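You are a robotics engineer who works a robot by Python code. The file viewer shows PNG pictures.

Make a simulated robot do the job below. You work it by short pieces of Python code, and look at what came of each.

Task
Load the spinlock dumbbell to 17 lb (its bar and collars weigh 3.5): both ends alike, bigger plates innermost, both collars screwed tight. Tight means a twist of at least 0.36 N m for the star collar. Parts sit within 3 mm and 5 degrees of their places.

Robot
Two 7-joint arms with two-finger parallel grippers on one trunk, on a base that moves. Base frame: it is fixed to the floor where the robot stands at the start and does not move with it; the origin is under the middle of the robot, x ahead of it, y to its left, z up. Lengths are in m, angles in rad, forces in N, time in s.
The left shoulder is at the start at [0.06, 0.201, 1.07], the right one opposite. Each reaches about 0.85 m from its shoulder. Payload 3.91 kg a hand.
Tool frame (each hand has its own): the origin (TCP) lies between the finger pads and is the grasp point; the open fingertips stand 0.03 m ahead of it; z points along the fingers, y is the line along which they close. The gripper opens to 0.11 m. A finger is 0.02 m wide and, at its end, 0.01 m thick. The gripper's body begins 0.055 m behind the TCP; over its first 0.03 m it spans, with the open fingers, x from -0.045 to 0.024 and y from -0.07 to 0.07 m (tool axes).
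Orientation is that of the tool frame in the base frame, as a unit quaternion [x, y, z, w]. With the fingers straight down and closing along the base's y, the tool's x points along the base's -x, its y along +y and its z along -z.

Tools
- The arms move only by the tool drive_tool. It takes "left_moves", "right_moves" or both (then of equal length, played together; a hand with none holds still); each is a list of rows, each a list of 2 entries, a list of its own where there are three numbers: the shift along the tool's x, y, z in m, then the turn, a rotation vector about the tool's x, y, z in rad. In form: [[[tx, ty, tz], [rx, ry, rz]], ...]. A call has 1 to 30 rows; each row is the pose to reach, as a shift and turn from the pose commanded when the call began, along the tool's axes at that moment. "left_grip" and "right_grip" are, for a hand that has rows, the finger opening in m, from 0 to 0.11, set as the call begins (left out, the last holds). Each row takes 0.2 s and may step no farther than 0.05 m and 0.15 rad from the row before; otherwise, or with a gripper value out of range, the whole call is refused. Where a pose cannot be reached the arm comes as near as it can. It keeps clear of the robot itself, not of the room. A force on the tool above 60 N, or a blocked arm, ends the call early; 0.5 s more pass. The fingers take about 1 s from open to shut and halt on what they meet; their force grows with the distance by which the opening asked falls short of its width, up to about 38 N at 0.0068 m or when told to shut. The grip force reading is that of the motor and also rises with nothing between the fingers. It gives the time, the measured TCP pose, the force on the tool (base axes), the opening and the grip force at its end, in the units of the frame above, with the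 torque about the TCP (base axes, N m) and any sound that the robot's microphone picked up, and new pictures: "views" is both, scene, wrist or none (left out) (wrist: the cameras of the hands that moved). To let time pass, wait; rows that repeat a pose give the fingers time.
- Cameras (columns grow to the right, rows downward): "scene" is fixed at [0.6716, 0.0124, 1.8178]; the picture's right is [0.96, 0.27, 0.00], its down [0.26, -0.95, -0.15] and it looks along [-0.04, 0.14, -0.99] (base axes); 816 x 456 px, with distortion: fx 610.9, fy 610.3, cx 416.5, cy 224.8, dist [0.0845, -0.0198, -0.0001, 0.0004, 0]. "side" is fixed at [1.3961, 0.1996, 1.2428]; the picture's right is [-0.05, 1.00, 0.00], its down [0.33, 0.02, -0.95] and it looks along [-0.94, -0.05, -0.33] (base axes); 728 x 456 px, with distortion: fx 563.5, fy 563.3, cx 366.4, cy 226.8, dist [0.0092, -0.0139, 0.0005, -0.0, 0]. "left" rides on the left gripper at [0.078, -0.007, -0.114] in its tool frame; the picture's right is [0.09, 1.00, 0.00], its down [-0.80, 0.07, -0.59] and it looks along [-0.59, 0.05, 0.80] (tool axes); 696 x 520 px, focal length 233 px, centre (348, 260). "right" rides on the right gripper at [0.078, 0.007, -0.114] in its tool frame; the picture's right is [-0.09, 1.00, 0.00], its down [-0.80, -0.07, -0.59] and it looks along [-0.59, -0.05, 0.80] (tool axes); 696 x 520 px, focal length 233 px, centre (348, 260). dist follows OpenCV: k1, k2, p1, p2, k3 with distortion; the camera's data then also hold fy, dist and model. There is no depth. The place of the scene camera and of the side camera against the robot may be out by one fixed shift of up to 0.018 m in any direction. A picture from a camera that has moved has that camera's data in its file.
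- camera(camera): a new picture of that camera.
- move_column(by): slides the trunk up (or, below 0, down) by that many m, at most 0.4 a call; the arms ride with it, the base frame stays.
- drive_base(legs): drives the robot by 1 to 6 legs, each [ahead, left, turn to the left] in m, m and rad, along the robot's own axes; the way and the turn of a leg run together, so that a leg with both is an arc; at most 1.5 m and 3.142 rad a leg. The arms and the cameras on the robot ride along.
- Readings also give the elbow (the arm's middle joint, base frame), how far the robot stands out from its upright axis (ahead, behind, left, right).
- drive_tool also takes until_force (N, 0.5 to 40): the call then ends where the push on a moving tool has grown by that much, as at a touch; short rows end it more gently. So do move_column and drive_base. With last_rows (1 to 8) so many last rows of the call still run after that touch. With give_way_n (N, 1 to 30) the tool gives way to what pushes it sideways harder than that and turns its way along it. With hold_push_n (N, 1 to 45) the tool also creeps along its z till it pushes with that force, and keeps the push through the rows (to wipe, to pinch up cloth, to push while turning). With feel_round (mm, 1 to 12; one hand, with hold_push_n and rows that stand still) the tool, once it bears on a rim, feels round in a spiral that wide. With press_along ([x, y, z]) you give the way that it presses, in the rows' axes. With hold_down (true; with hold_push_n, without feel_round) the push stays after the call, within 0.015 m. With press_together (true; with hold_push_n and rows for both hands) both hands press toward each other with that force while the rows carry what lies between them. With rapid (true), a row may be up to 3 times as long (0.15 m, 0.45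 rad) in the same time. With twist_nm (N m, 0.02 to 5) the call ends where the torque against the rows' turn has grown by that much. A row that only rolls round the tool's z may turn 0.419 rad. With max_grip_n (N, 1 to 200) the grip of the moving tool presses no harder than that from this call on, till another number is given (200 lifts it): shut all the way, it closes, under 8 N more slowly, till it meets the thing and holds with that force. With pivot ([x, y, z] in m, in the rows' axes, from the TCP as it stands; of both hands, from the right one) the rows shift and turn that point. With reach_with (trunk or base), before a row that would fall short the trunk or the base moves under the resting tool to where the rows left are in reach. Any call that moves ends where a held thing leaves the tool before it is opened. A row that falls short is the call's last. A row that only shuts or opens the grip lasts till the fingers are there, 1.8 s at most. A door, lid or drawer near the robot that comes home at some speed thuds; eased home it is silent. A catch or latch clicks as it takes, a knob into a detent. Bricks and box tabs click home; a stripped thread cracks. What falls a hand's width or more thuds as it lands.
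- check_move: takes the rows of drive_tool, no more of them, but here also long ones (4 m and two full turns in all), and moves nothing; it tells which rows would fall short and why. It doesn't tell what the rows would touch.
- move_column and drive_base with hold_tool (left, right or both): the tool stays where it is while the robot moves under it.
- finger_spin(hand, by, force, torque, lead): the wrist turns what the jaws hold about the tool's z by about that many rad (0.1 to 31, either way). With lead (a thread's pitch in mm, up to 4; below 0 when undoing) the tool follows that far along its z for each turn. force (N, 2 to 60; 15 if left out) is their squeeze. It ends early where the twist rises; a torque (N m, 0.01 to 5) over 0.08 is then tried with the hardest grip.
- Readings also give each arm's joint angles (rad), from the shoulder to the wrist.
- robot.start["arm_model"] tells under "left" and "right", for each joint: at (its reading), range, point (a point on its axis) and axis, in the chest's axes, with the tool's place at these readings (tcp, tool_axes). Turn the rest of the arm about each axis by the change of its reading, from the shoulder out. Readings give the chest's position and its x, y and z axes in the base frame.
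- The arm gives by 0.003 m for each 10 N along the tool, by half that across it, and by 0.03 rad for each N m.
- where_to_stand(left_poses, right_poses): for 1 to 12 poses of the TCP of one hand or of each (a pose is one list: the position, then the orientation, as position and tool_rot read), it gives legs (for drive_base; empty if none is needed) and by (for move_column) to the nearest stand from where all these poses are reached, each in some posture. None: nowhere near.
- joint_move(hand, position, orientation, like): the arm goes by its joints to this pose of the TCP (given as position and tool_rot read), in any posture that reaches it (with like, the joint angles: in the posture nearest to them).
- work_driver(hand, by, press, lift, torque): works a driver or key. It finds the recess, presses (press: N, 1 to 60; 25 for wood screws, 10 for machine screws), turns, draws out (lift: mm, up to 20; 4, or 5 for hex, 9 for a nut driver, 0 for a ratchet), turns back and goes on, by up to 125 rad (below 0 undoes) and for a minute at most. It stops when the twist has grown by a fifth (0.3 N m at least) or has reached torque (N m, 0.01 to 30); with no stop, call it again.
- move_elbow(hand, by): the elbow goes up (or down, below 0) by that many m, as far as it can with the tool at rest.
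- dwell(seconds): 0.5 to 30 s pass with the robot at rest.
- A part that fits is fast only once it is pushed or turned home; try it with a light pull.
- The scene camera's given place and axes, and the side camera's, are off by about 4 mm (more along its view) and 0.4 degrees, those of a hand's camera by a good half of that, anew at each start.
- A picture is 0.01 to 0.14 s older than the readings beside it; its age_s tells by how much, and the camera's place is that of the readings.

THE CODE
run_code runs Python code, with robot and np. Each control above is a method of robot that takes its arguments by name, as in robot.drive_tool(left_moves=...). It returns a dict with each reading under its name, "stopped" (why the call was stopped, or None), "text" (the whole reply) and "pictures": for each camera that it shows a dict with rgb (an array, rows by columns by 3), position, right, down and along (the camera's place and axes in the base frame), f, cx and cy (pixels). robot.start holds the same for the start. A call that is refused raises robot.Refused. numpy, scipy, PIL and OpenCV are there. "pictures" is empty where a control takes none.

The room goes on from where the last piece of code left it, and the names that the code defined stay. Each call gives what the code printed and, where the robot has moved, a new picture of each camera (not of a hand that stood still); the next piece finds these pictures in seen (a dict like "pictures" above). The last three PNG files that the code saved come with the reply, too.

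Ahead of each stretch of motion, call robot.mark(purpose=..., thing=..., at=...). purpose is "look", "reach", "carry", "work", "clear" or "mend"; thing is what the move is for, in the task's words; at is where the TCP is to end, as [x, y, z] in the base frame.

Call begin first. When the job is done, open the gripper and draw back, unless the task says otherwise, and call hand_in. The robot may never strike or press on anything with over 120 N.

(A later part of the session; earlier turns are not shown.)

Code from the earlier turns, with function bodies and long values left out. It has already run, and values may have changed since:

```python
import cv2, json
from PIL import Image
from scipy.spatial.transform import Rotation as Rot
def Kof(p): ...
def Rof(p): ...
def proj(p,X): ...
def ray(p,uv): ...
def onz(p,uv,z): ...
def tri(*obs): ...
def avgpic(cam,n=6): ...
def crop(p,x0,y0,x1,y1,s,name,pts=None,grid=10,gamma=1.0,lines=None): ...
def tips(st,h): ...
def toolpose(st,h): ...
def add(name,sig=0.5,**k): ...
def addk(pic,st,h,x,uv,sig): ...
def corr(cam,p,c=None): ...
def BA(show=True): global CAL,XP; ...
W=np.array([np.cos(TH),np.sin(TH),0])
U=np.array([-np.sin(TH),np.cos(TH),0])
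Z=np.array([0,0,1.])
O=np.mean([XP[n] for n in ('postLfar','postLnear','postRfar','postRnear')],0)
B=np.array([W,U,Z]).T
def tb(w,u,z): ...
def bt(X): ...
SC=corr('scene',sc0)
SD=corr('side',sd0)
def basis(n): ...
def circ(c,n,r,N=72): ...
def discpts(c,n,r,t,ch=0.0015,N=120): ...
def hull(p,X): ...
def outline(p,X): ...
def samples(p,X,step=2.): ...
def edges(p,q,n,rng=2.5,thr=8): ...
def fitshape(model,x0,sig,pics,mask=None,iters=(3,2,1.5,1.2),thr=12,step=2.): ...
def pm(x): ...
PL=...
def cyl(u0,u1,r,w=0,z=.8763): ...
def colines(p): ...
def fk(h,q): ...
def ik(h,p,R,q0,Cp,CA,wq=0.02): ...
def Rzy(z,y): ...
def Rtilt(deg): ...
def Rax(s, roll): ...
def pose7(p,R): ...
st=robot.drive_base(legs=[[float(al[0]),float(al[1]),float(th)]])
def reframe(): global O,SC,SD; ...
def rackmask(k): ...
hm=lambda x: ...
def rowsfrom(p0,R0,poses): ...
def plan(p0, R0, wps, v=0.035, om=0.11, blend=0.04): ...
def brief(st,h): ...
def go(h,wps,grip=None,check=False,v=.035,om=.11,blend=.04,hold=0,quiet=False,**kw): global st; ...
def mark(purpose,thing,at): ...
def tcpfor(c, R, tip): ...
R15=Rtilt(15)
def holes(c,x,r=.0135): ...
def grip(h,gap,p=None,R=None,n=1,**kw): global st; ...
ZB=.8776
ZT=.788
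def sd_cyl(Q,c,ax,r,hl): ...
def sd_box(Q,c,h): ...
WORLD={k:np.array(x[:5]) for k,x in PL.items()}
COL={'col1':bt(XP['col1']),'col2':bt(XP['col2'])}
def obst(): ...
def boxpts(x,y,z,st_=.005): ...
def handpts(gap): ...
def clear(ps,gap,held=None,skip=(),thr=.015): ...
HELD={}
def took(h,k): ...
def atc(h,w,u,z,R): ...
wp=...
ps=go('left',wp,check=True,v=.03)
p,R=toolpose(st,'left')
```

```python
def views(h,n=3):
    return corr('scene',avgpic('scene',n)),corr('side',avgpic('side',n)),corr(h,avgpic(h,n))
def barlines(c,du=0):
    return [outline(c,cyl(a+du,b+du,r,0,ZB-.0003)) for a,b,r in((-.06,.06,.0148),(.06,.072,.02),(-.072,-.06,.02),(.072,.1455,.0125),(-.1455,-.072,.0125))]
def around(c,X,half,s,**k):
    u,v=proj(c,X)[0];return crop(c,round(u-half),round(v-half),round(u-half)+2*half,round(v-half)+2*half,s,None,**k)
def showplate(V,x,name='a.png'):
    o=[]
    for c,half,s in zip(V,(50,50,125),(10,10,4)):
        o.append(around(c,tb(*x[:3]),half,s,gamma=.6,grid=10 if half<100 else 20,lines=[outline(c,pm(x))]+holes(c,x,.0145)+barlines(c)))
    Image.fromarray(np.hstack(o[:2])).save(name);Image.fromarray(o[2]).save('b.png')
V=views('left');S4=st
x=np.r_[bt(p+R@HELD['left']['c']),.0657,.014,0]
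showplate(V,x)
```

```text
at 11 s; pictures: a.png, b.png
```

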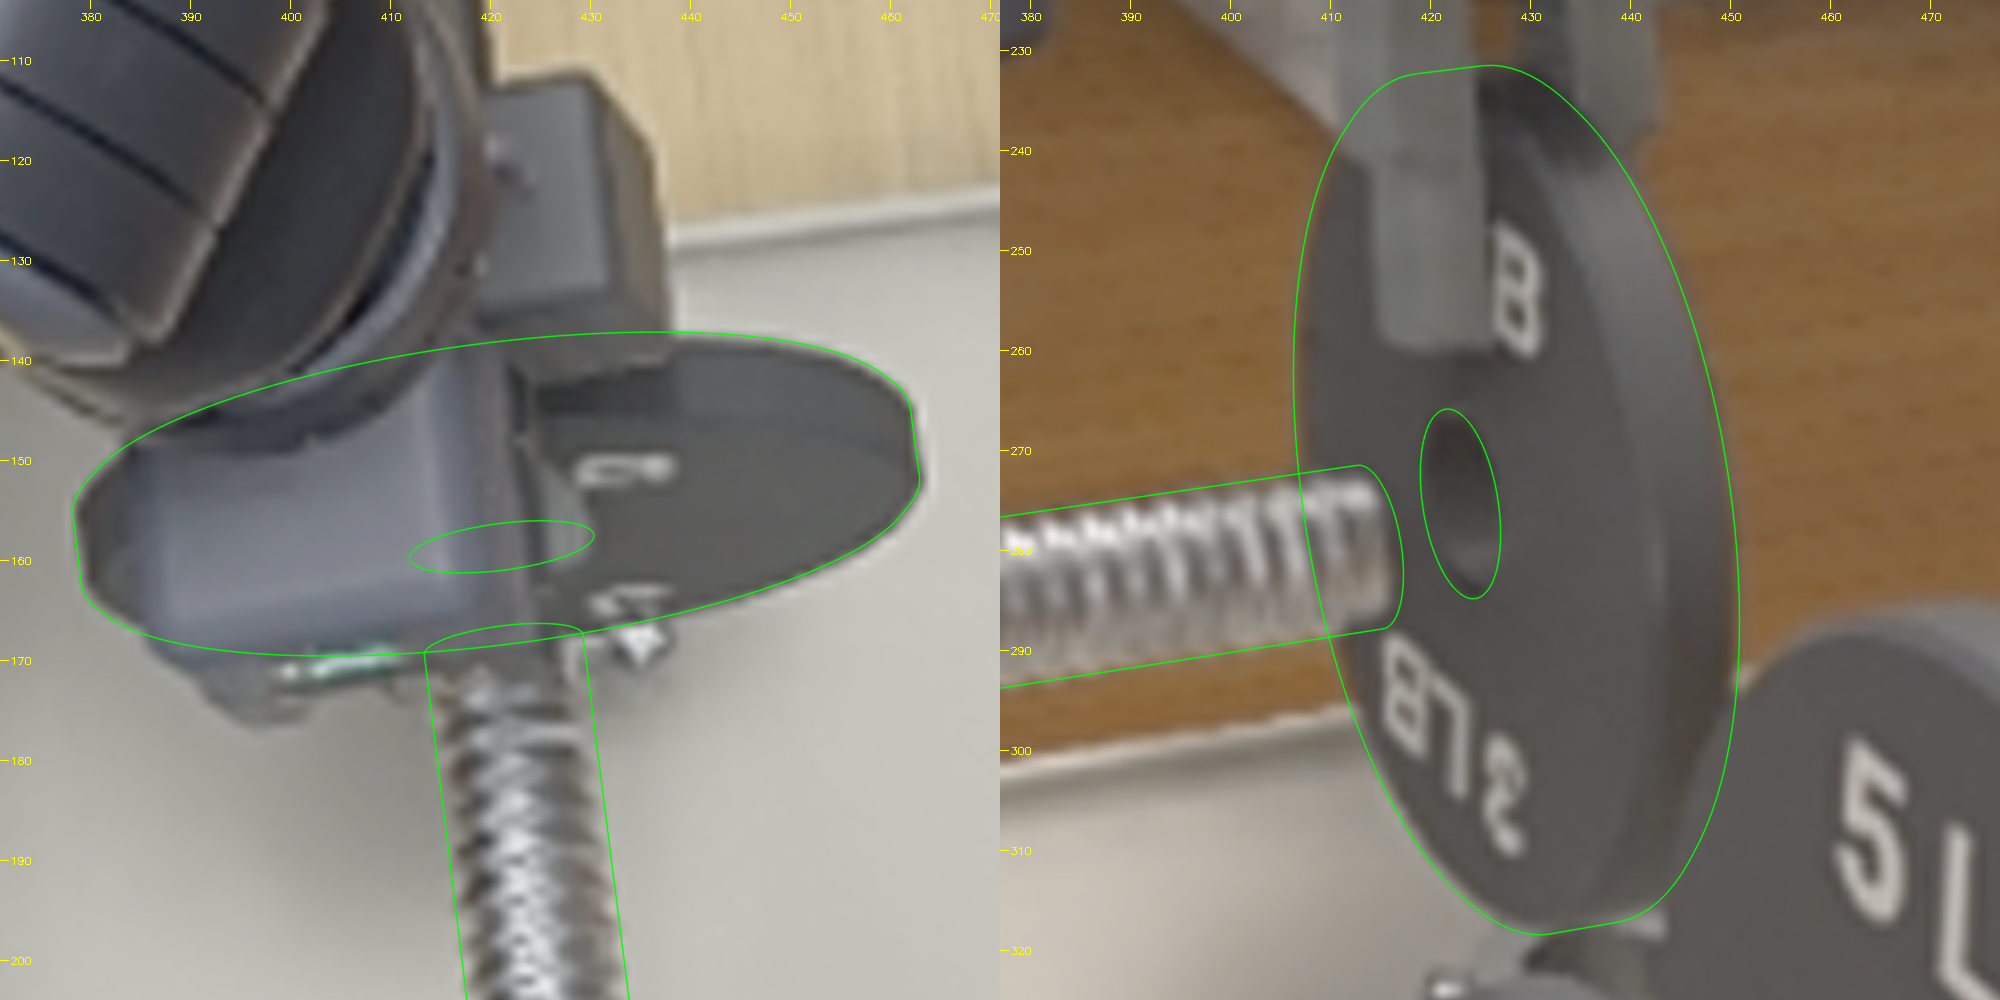

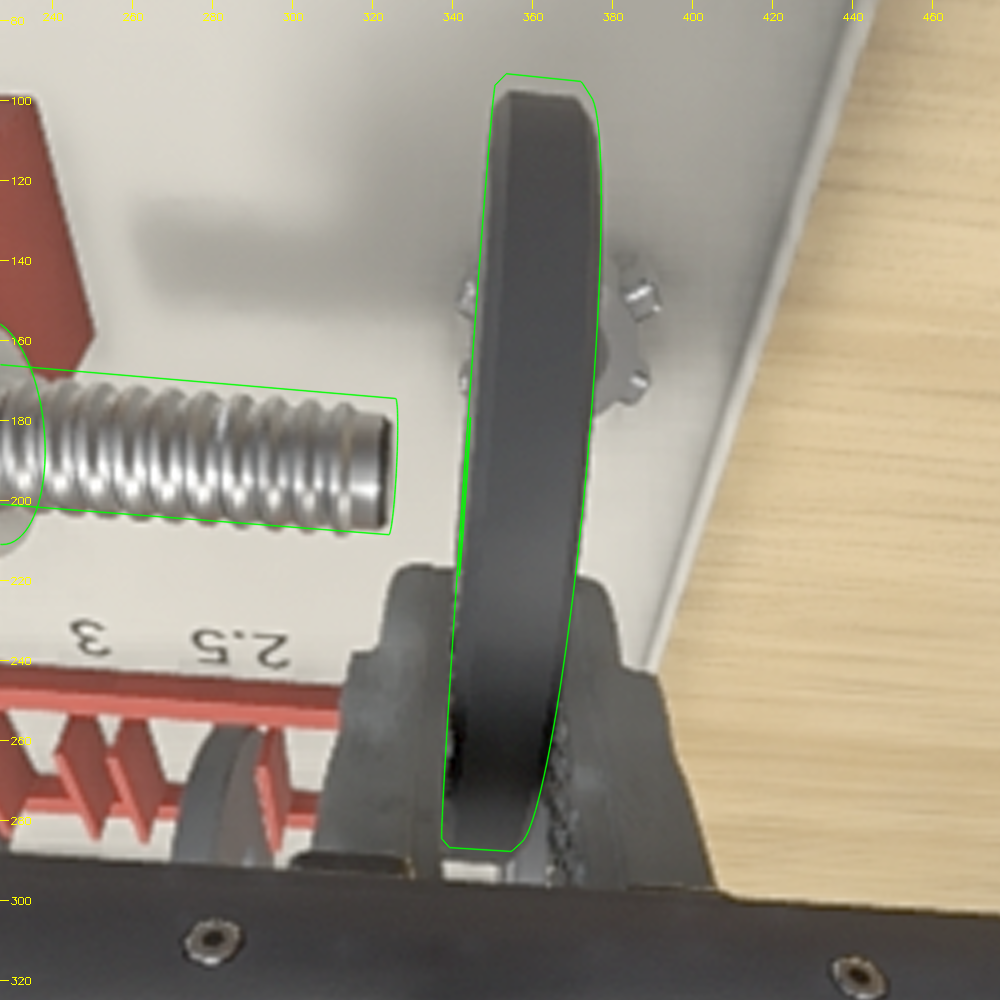

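```python
wp=[(atc('left',0,.160,ZB-.0003,R15),R15,.003),(atc('left',0,.076,ZB-.0003,R15),R15)]
mark('carry','3 lb plate',atc('left',0,.0795,ZB,R15))
go('left',wp,v=.005,until_force=5)
p,R=toolpose(st,'left');print('plate',bt(p+R@HELD['left']['c']))
```

```text
left t 14.2 stop: stopped in row 12 (left hand): the force on the tool changed by as much as was asked; the commanded pose now lies on the row's line, as far along as the tool got | tcp [-0.0064  0.1258  0.9343] z [ 0.2635  0.0046 -0.9646] y [-0.0027  1.      0.004 ]
   F [  0.1  -0.3 -17.4] T [-0.025  0.097  0.01 ] gap 0.0143 grip 37.8 q [-0.363, 0.6, -0.15, 1.906, -0.642, 0.543, 0.744] elbow [-0.25  0.23  1.35]
   > left joints allow a turn about the tool's z of: [4.189, -3.665]
   > stopped in row 12 (left hand): the force on the tool changed by as much as was asked; the commanded pose now lies on the row's line, as far along as the tool got
plate [-0.0009  0.1261  0.8776]
at 14 s; pictures: scene, left, side
```

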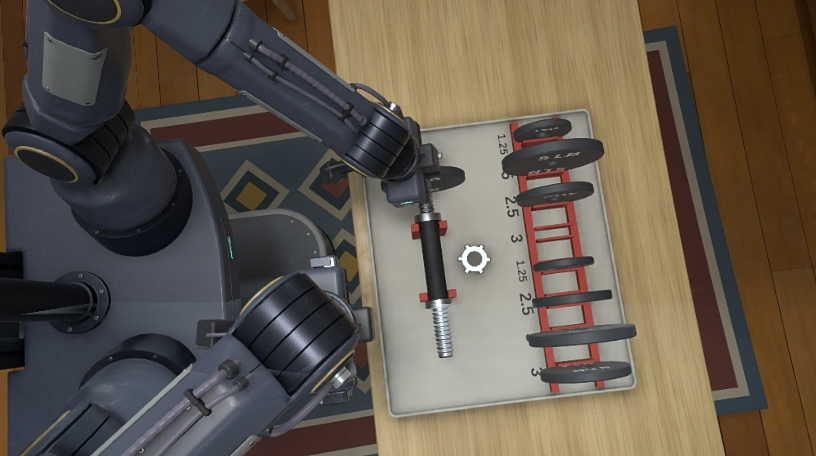

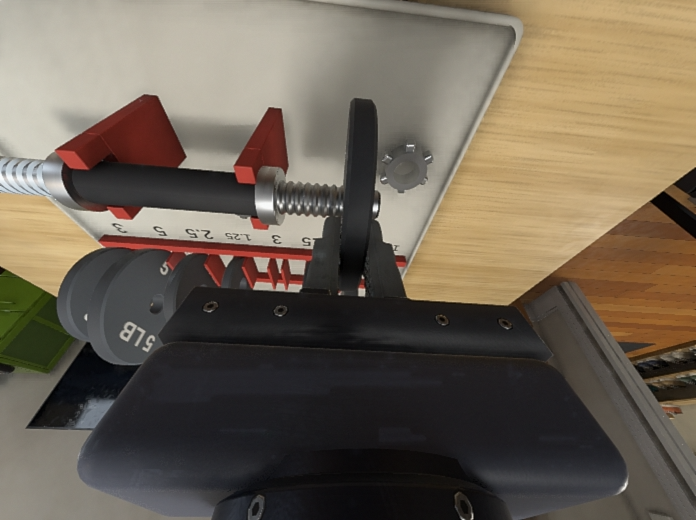

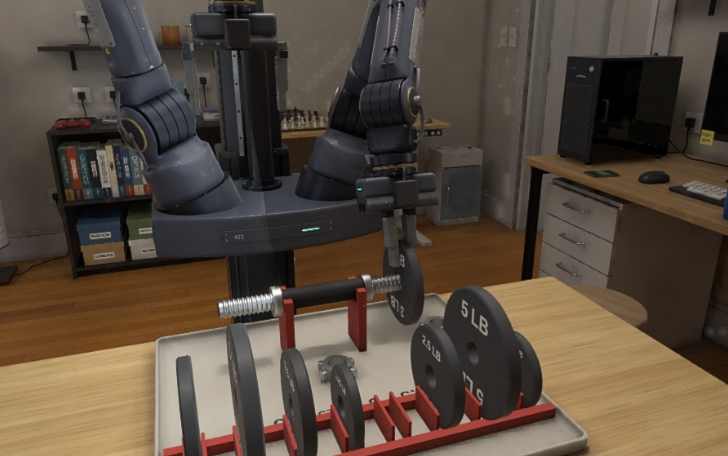

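```python
V=views('left')
x=np.r_[bt(p+R@HELD['left']['c']),.0657,.014,0]
showplate(V,x)
def hm2(x): return np.vstack([circ(tb(x[0]+x[4]*u,u,x[1]+x[3]*u),U,x[2]) for u in(-.045,.045)])
def fithandle(V): return fitshape(hm2,[0,.877,.015,0,0],[.002,.002,.001,.03,.03],V,lambda p,q,X:abs((X-O)@U)<.038,iters=(2,1.5),step=1)[:2]
print(fithandle([SC,SD]),fithandle(V[:2]))
Image.fromarray(np.vstack([crop(SD,205,260,450,325,6,None),crop(V[1],205,260,450,325,6,None)])).save('c.png')
```

```text
(array([ 0.0001,  0.8771,  0.0151, -0.0006, -0.0028]), 0.2111416867243827) (array([-0.0001,  0.8777,  0.015 ,  0.0037, -0.0048]), 0.18137370812446102)
at 14 s; pictures: a.png, b.png, c.png
```

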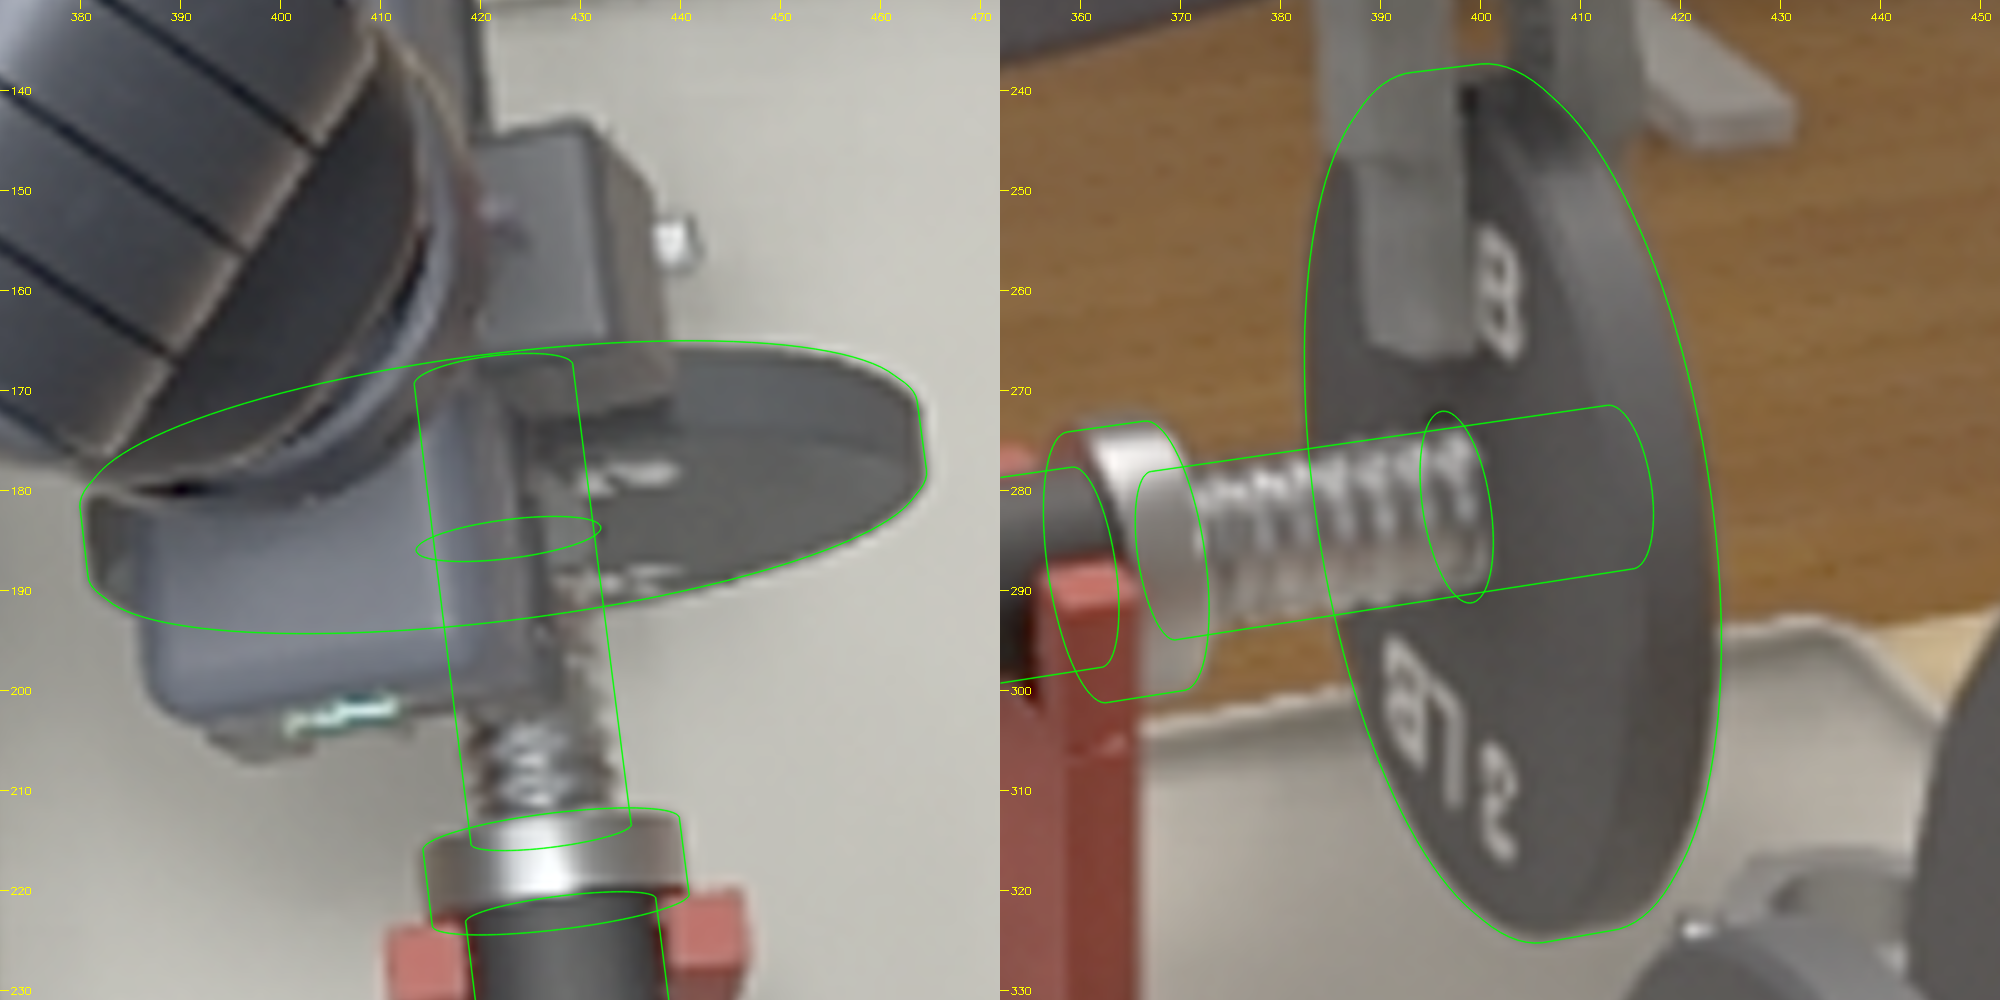

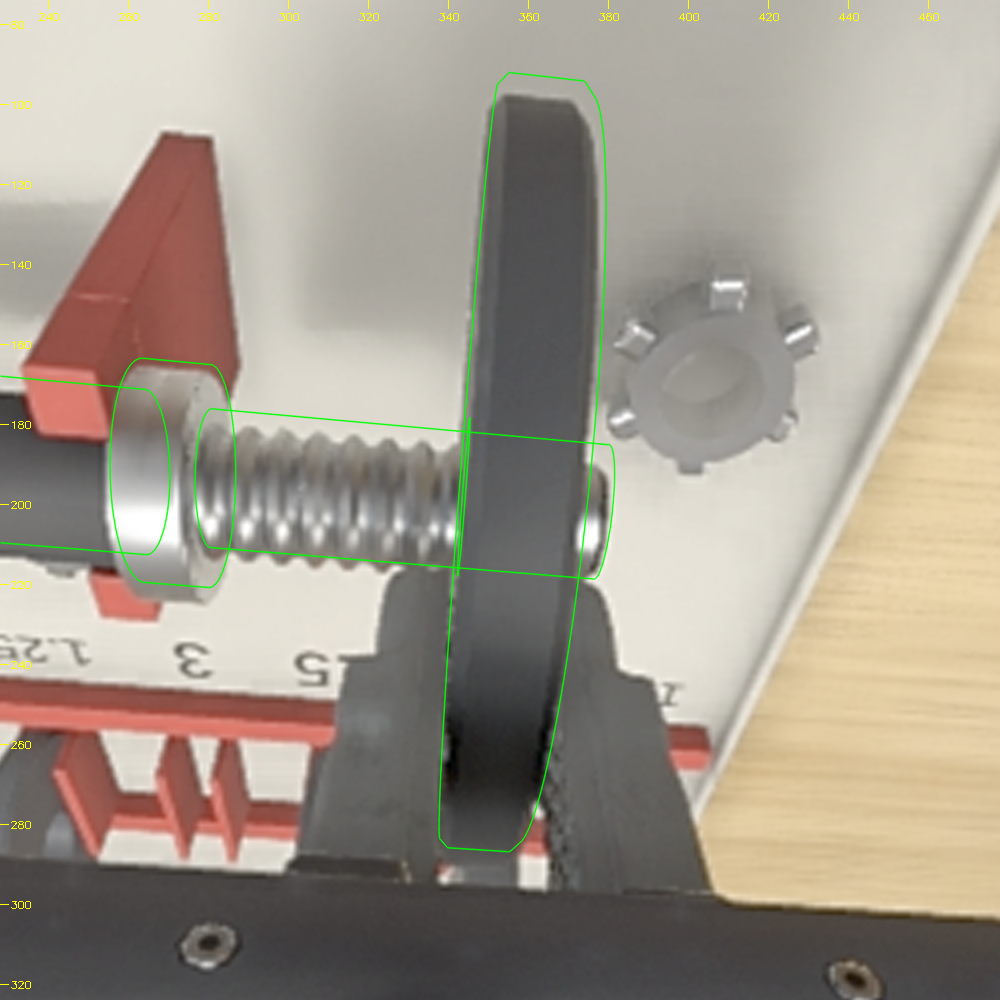

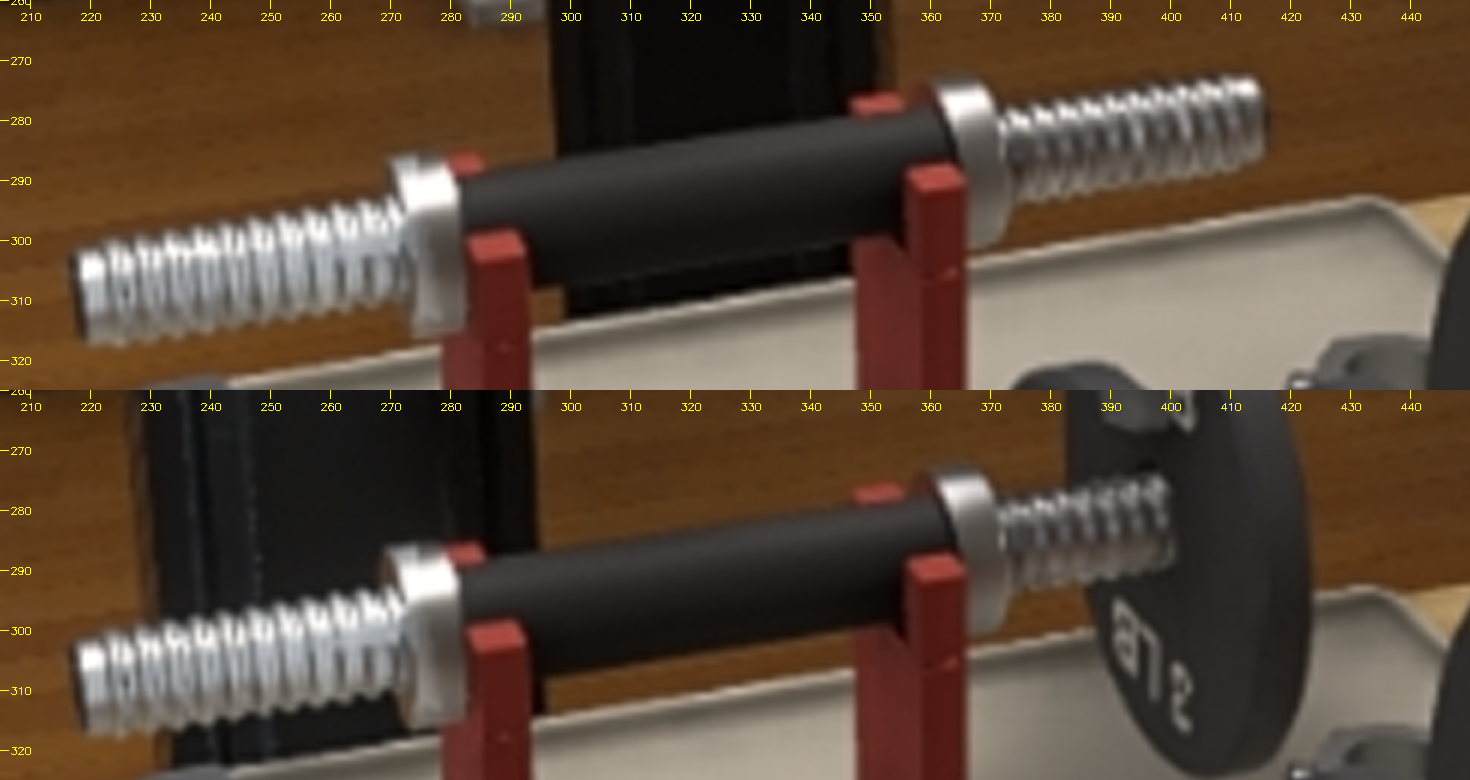

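```python
wp=[(atc('left',-.0004,.123,.8752,R15),R15,.002),(atc('left',-.0004,.076,.8752,R15),R15)]
go('left',wp,v=.005,until_force=9)
p,R=toolpose(st,'left');print('plate',bt(p+R@HELD['left']['c']))
```

```text
left t 17.0 stop: None | tcp [-0.0054  0.0797  0.9332] z [ 0.2586  0.0099 -0.9659] y [-0.0053  0.9999  0.0088]
   F [  0.1   7.1 -10.6] T [0.234 0.044 0.07 ] gap 0.0143 grip 37.4 q [-0.471, 0.674, -0.15, 1.852, -0.634, 0.581, 0.846] elbow [-0.24  0.2   1.35]
   > left joints allow a turn about the tool's z of: [4.189, -3.491]
plate [-0.0002  0.0802  0.8765]
at 17 s; pictures: scene, left, side
```

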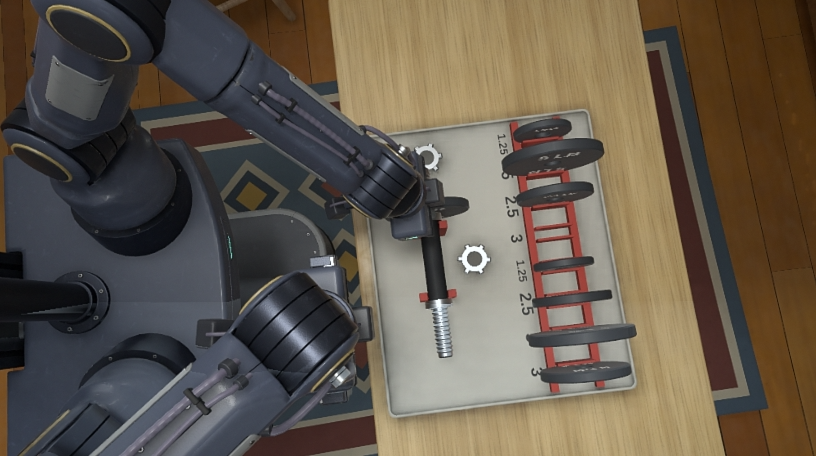

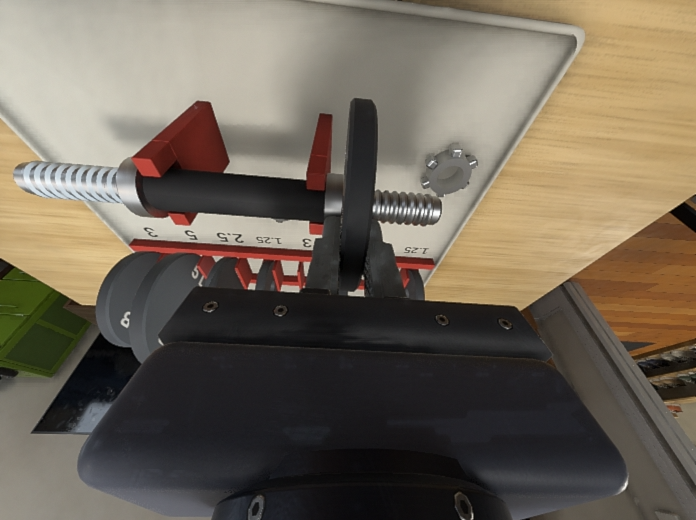

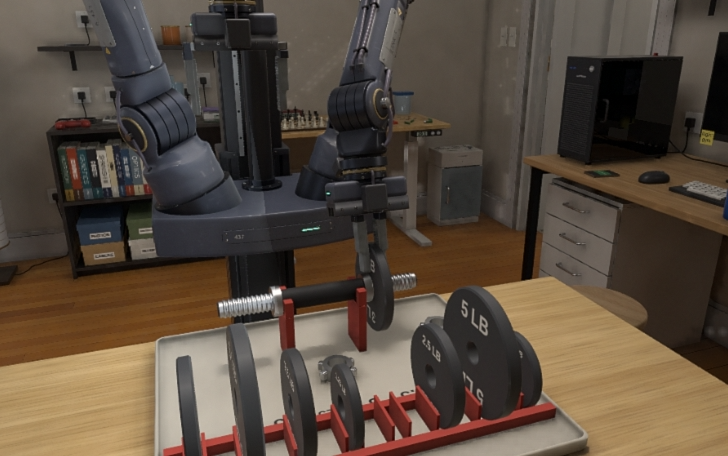

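```python
mark('clear','3 lb plate',toolpose(st,'left')[0])
grip('left',.036)
WORLD['3a']=np.array([0,.0795,ZB-.001,.0657,.014])
def go2(wl,wr,gl=None,gr=None,check=False,v=.035,om=.11,**kw):
    global st
    A={};PS={}
    n=max(len(plan(*toolpose(st,h),w,v,om)) for h,w in(('left',wl),('right',wr)))
    for h,w,g_ in(('left',wl,gl),('right',wr,gr)):
        p0,R0_=toolpose(st,h);f=1
        while len(ps:=plan(p0,R0_,w,v*f,om*f))<n:f*=.99
        assert len(ps)==n
        PS[h]=ps;A[h+'_moves']=rowsfrom(p0,R0_,ps)
        if g_ is not None and not check:A[h+'_grip']=g_
    if check: print(n,robot.check_move(**A)['text']);return PS
    st=robot.drive_tool(**A,**kw);brief(st,'left');brief(st,'right')
p,R=toolpose(st,'left')
gl=tcpfor(tb(*WORLD['2.5a'][:3])+U*.0005,R15,(.005,.025))
gr=tcpfor(tb(.205,-.1922,.8595),R15,(.005,.028))
wl=[(p+Z*.085-W*.005,R15,.04),(gl+Z*.12-W*.02,R15,.06),(gl,R15)]
wr=[(gr+Z*.125-W*.02,R15,.06),(gr,R15)]
PS=go2(wl,wr,check=True)
clear(PS['left'],.036);clear(PS['right'],.04)
```

```text
left t 18.6 stop: None | tcp [-0.007   0.0785  0.9331] z [ 0.2601  0.0174 -0.9654] y [-0.0044  0.9998  0.0168]
   F [ 0.5  0.9 -0.9] T [ 0.009 -0.004  0.   ] gap 0.0362 grip 0.0 q [-0.478, 0.675, -0.154, 1.848, -0.637, 0.588, 0.85] elbow [-0.24  0.2   1.35]
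   > left_mean force: [0.34, 0.18, -3.99]
   > right_mean force: [0.36, -0.05, -0.01]
   > left joints allow a turn about the tool's z of: [4.189, -3.491]
16 every row is in reach
clearances {('finger', '3a'): (0.01, 0.0), ('finger', 'shoulder'): (0.014, 0.0), ('finger', '5a'): (0.0117, 15.0), ('finger', '2.5a'): (0.0105, 12.5), ('body', '5a'): (0.0097, 15.0)}
clearances {('finger', '5b'): (0.0124, 15.0), ('finger', '3b'): (0.0131, 15.0)}
at 19 s; pictures: scene, left, side
```

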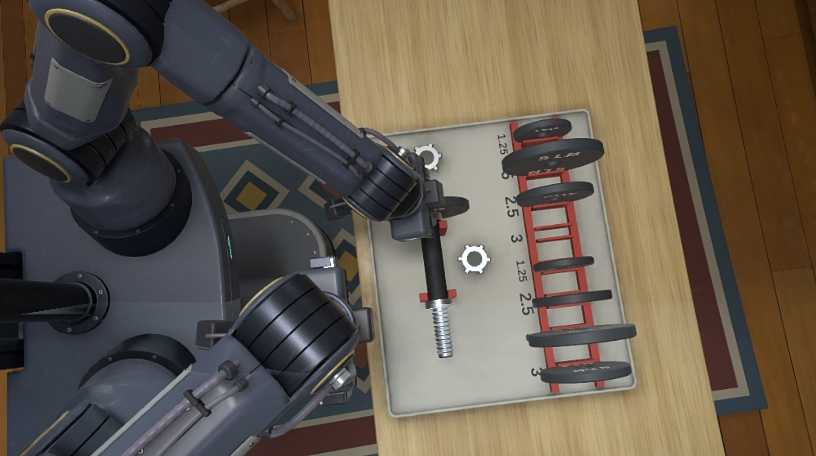

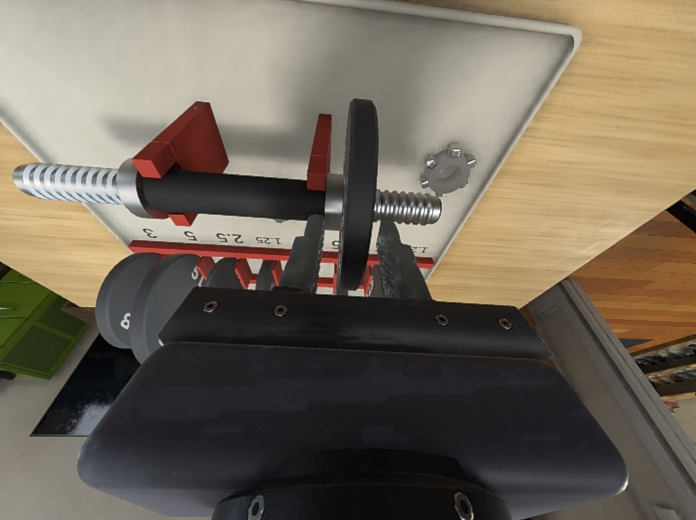

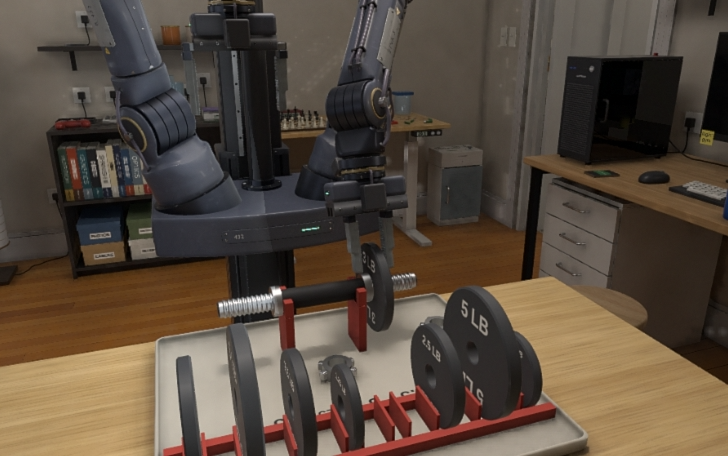

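```python
CMD={'left':(tb(-.0058,.076,.9325),R15.copy()),'right':toolpose(st,'right')}
def after(h,ps,gain):
    pm_,Rm=toolpose(st,h)
    if st['stopped']:
        path=[CMD[h]]+ps;best=None
        for (a,Ra),(b,Rb) in zip(path[:-1],path[1:]):
            rv=Rot.from_matrix(Ra.T@Rb).as_rotvec()
            for t in np.linspace(0,1,41):
                p=a+(b-a)*t;R=Ra@Rot.from_rotvec(t*rv).as_matrix()
                d=np.linalg.norm(p-pm_)**2+(.1*Rot.from_matrix(R.T@Rm).magnitude())**2
                if best is None or d<best[0]:best=(d,p,R)
        CMD[h]=best[1:]
    else: CMD[h]=ps[-1]
    p,R=CMD[h];e=pm_-p;er=Rot.from_matrix(Rm@R.T).as_rotvec()
    print('   meas-cmd',B.T@e,B.T@er)
    CMD[h]=(p+gain*e,Rot.from_rotvec(gain*er).as_matrix()@R)
def run(h,ps,grip=None,gain=0,**kw):
    global st
    a={h+'_moves':rowsfrom(*CMD[h],ps)}
    if grip is not None:a[h+'_grip']=grip
    st=robot.drive_tool(**a,**kw);brief(st,h);after(h,ps,gain)
def go(h,wps,grip=None,check=False,v=.035,om=.11,blend=.04,hold=0,gain=.35,**kw):
    ps=plan(*CMD[h],wps,v,om,blend);ps+=[ps[-1]]*hold
    if check:
        print(len(ps),robot.check_move(**{h+'_moves':rowsfrom(*CMD[h],ps)})['text']);return ps
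    run(h,ps,grip,gain,**kw)
def go2(wl,wr,gl=None,gr=None,check=False,v=.035,om=.11,gain=.35,**kw):
    global st
    A={};PS={}
    n=max(len(plan(*CMD[h],w,v,om)) for h,w in(('left',wl),('right',wr)))
    for h,w,g_ in(('left',wl,gl),('right',wr,gr)):
        p0,R0_=CMD[h];f=1
        while len(ps:=plan(p0,R0_,w,v*f,om*f))<n:f*=.99
        assert len(ps)==n
        PS[h]=ps;A[h+'_moves']=rowsfrom(p0,R0_,ps)
        if g_ is not None and not check:A[h+'_grip']=g_
    if check: print(n,robot.check_move(**A)['text']);return PS
    st=robot.drive_tool(**A,**kw)
    for h in PS: brief(st,h);after(h,PS[h],gain)
mark('reach','3 lb plate (right hand) and 2.5 lb plate (left hand)',gr)
go2(wl,wr,gr=.038)
print(bt(gl),bt(gr))
```

```text
left t 23.0 stop: None | tcp [0.2034 0.0835 0.9095] z [ 0.2602 -0.0031 -0.9655] y [ 0.0002  1.     -0.0031]
   F [ 0.4 -0.3 -0.5] T [-0.055  0.023  0.02 ] gap 0.0362 grip 0.1 q [-0.227, 1.155, -0.044, 0.897, -0.435, 0.935, 0.4] elbow [-0.12  0.18  1.22]
   > left joints allow a turn about the tool's z of: [3.665, -2.967]
   > right joints allow a turn about the tool's z of: [3.316, -3.491]
   meas-cmd [ 0.0015 -0.0003  0.0025] [-0.0031 -0.0015 -0.0002]
right t 23.0 stop: None | tcp [ 0.201  -0.1925  0.9184] z [ 0.2571  0.0021 -0.9664] y [-0.0043  1.      0.001 ]
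   F [0.3 0.2 0.5] T [-0.013 -0.005  0.01 ] gap 0.0377 grip 0.2 q [-0.103, 1.042, -0.134, 0.976, -0.3, 0.894, 0.159] elbow [-0.14 -0.23  1.24]
   > left joints allow a turn about the tool's z of: [3.665, -2.967]
   > right joints allow a turn about the tool's z of: [3.316, -3.491]
   meas-cmd [-0.0012 -0.0003  0.0019] [0.001  0.0018 0.0043]
[0.2019 0.0838 0.907 ] [ 0.2022 -0.1922  0.9165]
at 23 s; pictures: scene, right, left, side
```

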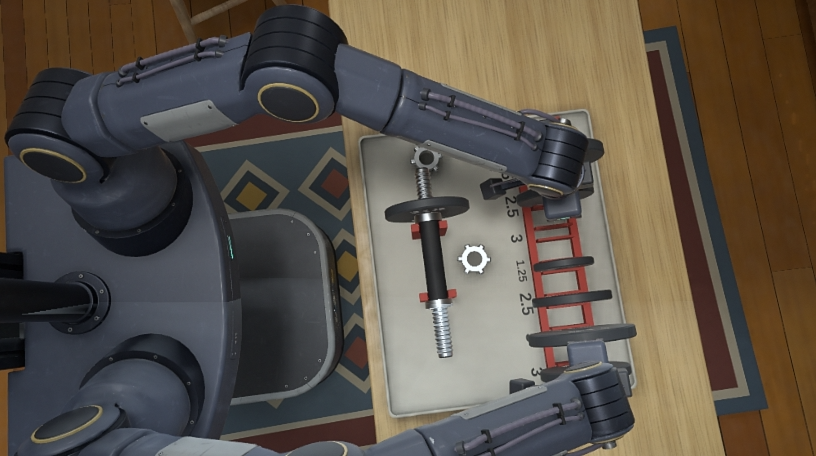

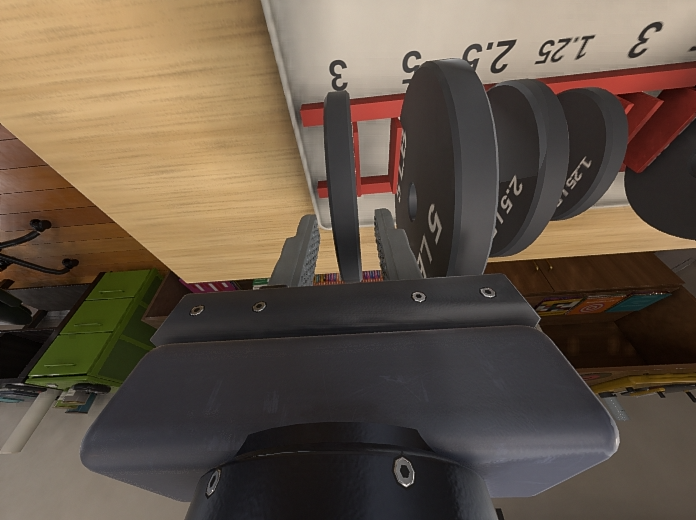

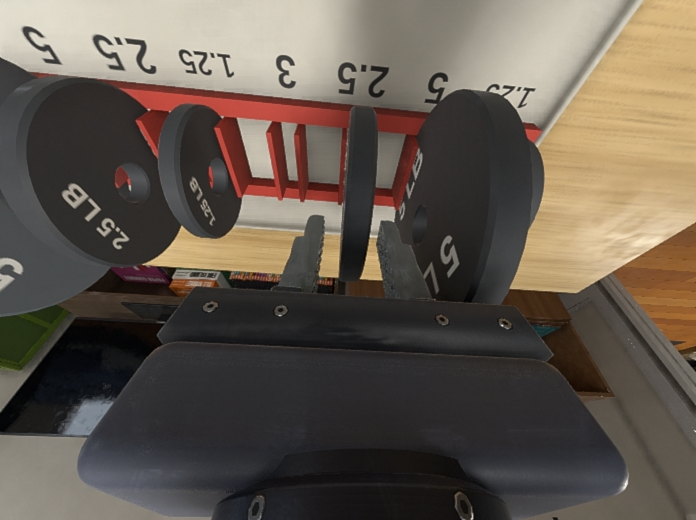

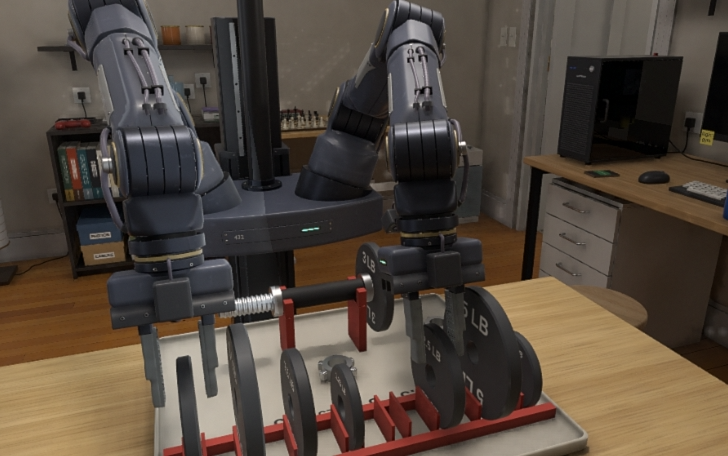

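```python
Vs=[corr('scene',seen['scene']),corr('side',seen['side'])]
x,e,_=fitshape(pm,[0,.0795,.876,.0657,.014,0],[.002,.002,.002,.0001,.0001,.03],Vs,lambda p,q,X:(q[:,0]<380)|(q[:,1]>296)|(p['f']>600),iters=(2,1.5,1.2),step=1);print('3a on bar',x,e,fithandle(Vs))
z0=[[[0,0,0],[0,0,0]]]
st=robot.drive_tool(left_moves=z0,right_moves=z0,left_grip=0,right_grip=0);brief(st,'left');brief(st,'right')
WORLD['3b'][:3]=[.205,-.1922,.8596]
took('left','2.5a');took('right','3b')
wl=[(atc('left',.205,.0835,.925,R15),R15,.035),(atc('left',.075,.085,1.035,R15),R15,.05),(atc('left',0,.18,1.035,R15),R15,.05),(atc('left',0,.163,ZB+.001,R15),R15)]
wr=[(atc('right',.205,-.1925,.935,R15),R15,.035),(atc('right',.03,-.19,.945,R15),R15,.06),(atc('right',0,-.163,ZB+.001,R15),R15)]
PS=go2(wl,wr,check=True,v=.03)
for h in PS: clear(PS[h],.014,HELD[h]['pts'])
```

```text
3a on bar [0.0002 0.0795 0.8767 0.0657 0.014  0.0002] 0.19351404216840093 (array([ 0.0001,  0.8776,  0.015 ,  0.0011, -0.0027]), 0.18287032822686694)
left t 24.1 stop: None | tcp [0.203  0.084  0.9077] z [ 0.2594  0.0034 -0.9658] y [-0.0025  1.      0.0028]
   F [ 0.8  2.5 -0.1] T [ 0.117 -0.005  0.08 ] gap 0.0145 grip 37.1 q [-0.229, 1.159, -0.047, 0.892, -0.436, 0.937, 0.403] elbow [-0.13  0.18  1.22]
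   > left_mean force: [-0.11, 0.81, -0.13]
   > right_mean force: [-0.19, 0.78, -0.11]
   > left joints allow a turn about the tool's z of: [3.665, -2.967]
   > right joints allow a turn about the tool's z of: [3.316, -3.491]
right t 24.1 stop: None | tcp [ 0.2009 -0.1917  0.9173] z [ 0.256   0.0061 -0.9666] y [-0.0029  1.      0.0055]
   F [-0.2  2.5 -0.5] T [ 0.115  0.017 -0.01 ] gap 0.0143 grip 37.8 q [-0.099, 1.042, -0.131, 0.974, -0.298, 0.894, 0.157] elbow [-0.14 -0.23  1.24]
   > left_mean force: [-0.11, 0.81, -0.13]
   > right_mean force: [-0.19, 0.78, -0.11]
   > left joints allow a turn about the tool's z of: [3.665, -2.967]
   > right joints allow a turn about the tool's z of: [3.316, -3.491]
in hand [ 0.0126 -0.0008  0.0532]
in hand [ 0.0108 -0.0009  0.0568]
19 every row is in reach
clearances {('held', 'rack'): (-0.0216, 0.0), ('held', 'bar'): (0.0101, 18.0), ('finger', 'bar'): (0.0119, 18.0), ('held', 'col1'): (0.0127, 18.0)}
clearances {('held', 'table'): (0.0118, 0.0), ('held', 'rack'): (-0.0216, 0.5), ('held', 'bar'): (0.0101, 18.0)}
at 24 s; pictures: scene, right, left, side
```

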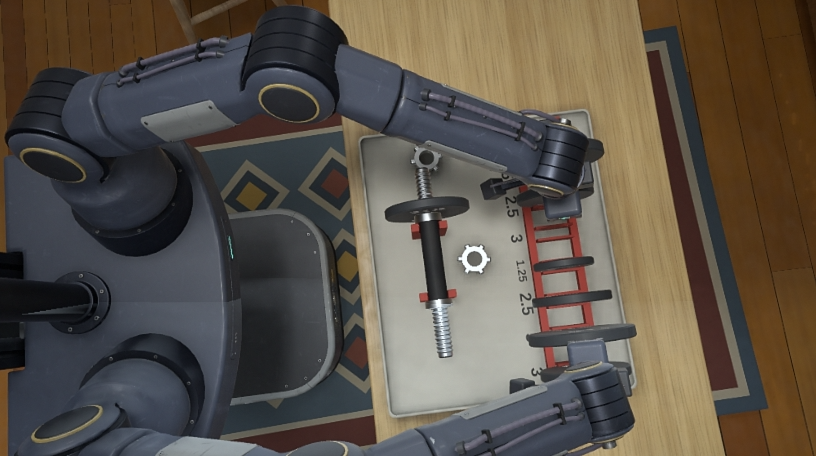

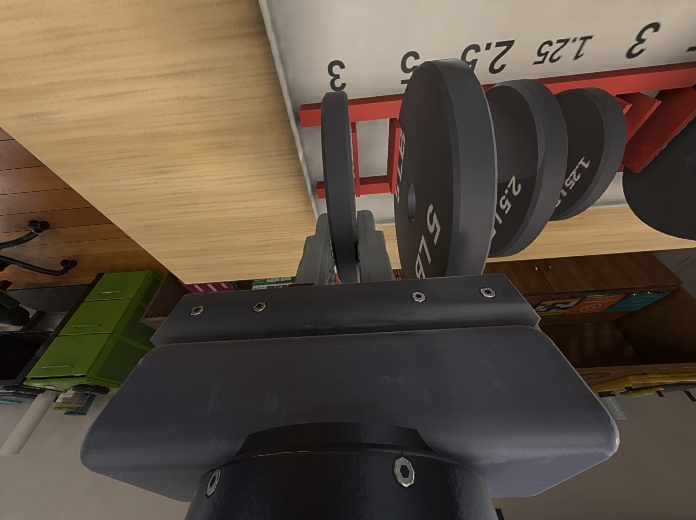

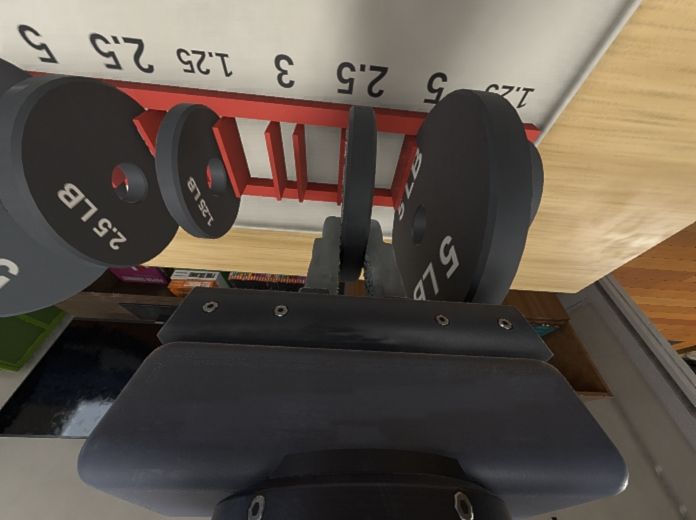

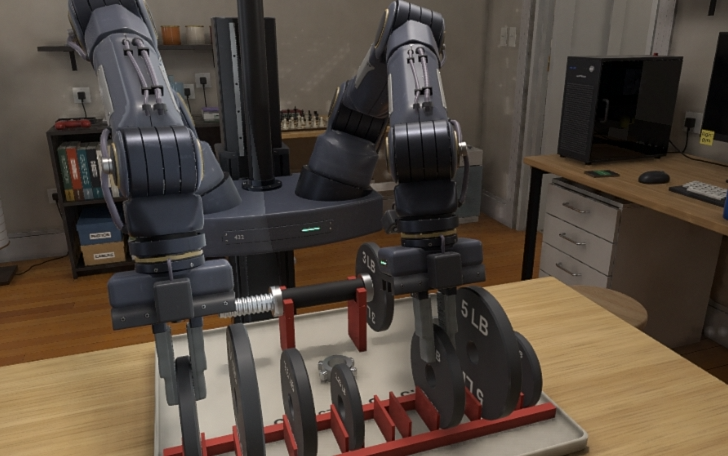

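```python
mark('carry','3 lb plate (right hand) and 2.5 lb plate (left hand)',wr[-1][0])
go2(wl,wr,v=.03)
def handmask(hs):
    def mask(p,q,X):
        ok=np.ones(len(q),bool)
        for h in hs:
            pp,R=toolpose(st,h)
            for n,Xh in handpts(st[h+'_finger_gap']).items():
                hh=outline(p,pp+Xh@R.T).astype(np.float32)
                ok&=np.array([cv2.pointPolygonTest(hh,(float(a),float(b)),True)<-1 for a,b in q])
        for k,x in WORLD.items():
            hh=outline(p,pm(np.r_[x,0])).astype(np.float32)
            ok&=np.array([cv2.pointPolygonTest(hh,(float(a),float(b)),True)<-2 for a,b in q])
        hh=outline(p,cyl(-.146,.146,.0125,0,ZB)).astype(np.float32)
        ok&=np.array([cv2.pointPolygonTest(hh,(float(a),float(b)),True)<-2 for a,b in q])
        return ok
    return mask
def measure(h,name='a.png'):
    V=views(h);p,R=toolpose(st,h);H=HELD[h]
    x0=np.r_[bt(p+R@H['c']),H['r'],H['t'],0]
    x,e,E=fitshape(pm,x0,[.003,.003,.003,.00005,.00005,.01],V[:2],handmask([h]),iters=(2.5,1.5,1.2),step=1,thr=10)
    print(h,'reading',x0[:3],'seen',x,'diff',x[:3]-x0[:3],round(e,2),[len(a) for a in E])
    o=[]
    for i,(c,half,s) in enumerate(zip(V,(50,50,125),(7,7,2.8))):
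        o.append(around(c,tb(*x[:3]),half,s,gamma=.6,grid=10 if half<100 else 20,lines=[outline(c,pm(x))]+holes(c,x,.0135)+barlines(c))[:699,:699])
    Image.fromarray(np.hstack(o)).save(name)
    return x
xl=measure('left','a.png');xr=measure('right','b.png')
```

```text
left t 28.5 stop: None | tcp [-0.0011  0.1618  0.9328] z [ 0.2563 -0.0026 -0.9666] y [ 0.0024  1.     -0.0021]
   F [ -1.2  -0.  -11.7] T [-0.011  0.026  0.01 ] gap 0.0145 grip 37.7 q [-0.278, 0.567, -0.159, 1.908, -0.599, 0.529, 0.606] elbow [-0.25  0.25  1.35]
   > left joints allow a turn about the tool's z of: [4.014, -3.84]
   > right joints allow a turn about the tool's z of: [3.84, -4.014]
   meas-cmd [ 0.0005 -0.0012 -0.0005] [-0.0021  0.0026 -0.0024]
right t 28.5 stop: None | tcp [-0.0055 -0.1617  0.9356] z [ 0.2568  0.0001 -0.9665] y [-0.004   1.     -0.0009]
   F [ -0.    1.  -13.4] T [0.002 0.032 0.01 ] gap 0.0143 grip 38.0 q [-0.379, 0.565, -0.281, 1.916, -0.48, 0.508, 0.508] elbow [-0.26 -0.24  1.36]
   > left joints allow a turn about the tool's z of: [4.014, -3.84]
   > right joints allow a turn about the tool's z of: [3.84, -4.014]
   meas-cmd [-0.0012  0.0013 -0.0007] [-0.0009  0.0021  0.004 ]
left reading [0.0003 0.1617 0.8781] seen [ 0.0014  0.1608  0.8779  0.0596  0.014  -0.003 ] diff [ 0.001  -0.0008 -0.0002] 0.18 [64, 122]
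right reading [-0.0013 -0.1617  0.8779] seen [ 0.0002 -0.1624  0.8779  0.0657  0.0139  0.0011] diff [ 0.0015 -0.0007  0.    ] 0.19 [57, 141]
at 28 s; pictures: scene, right, left, side
```

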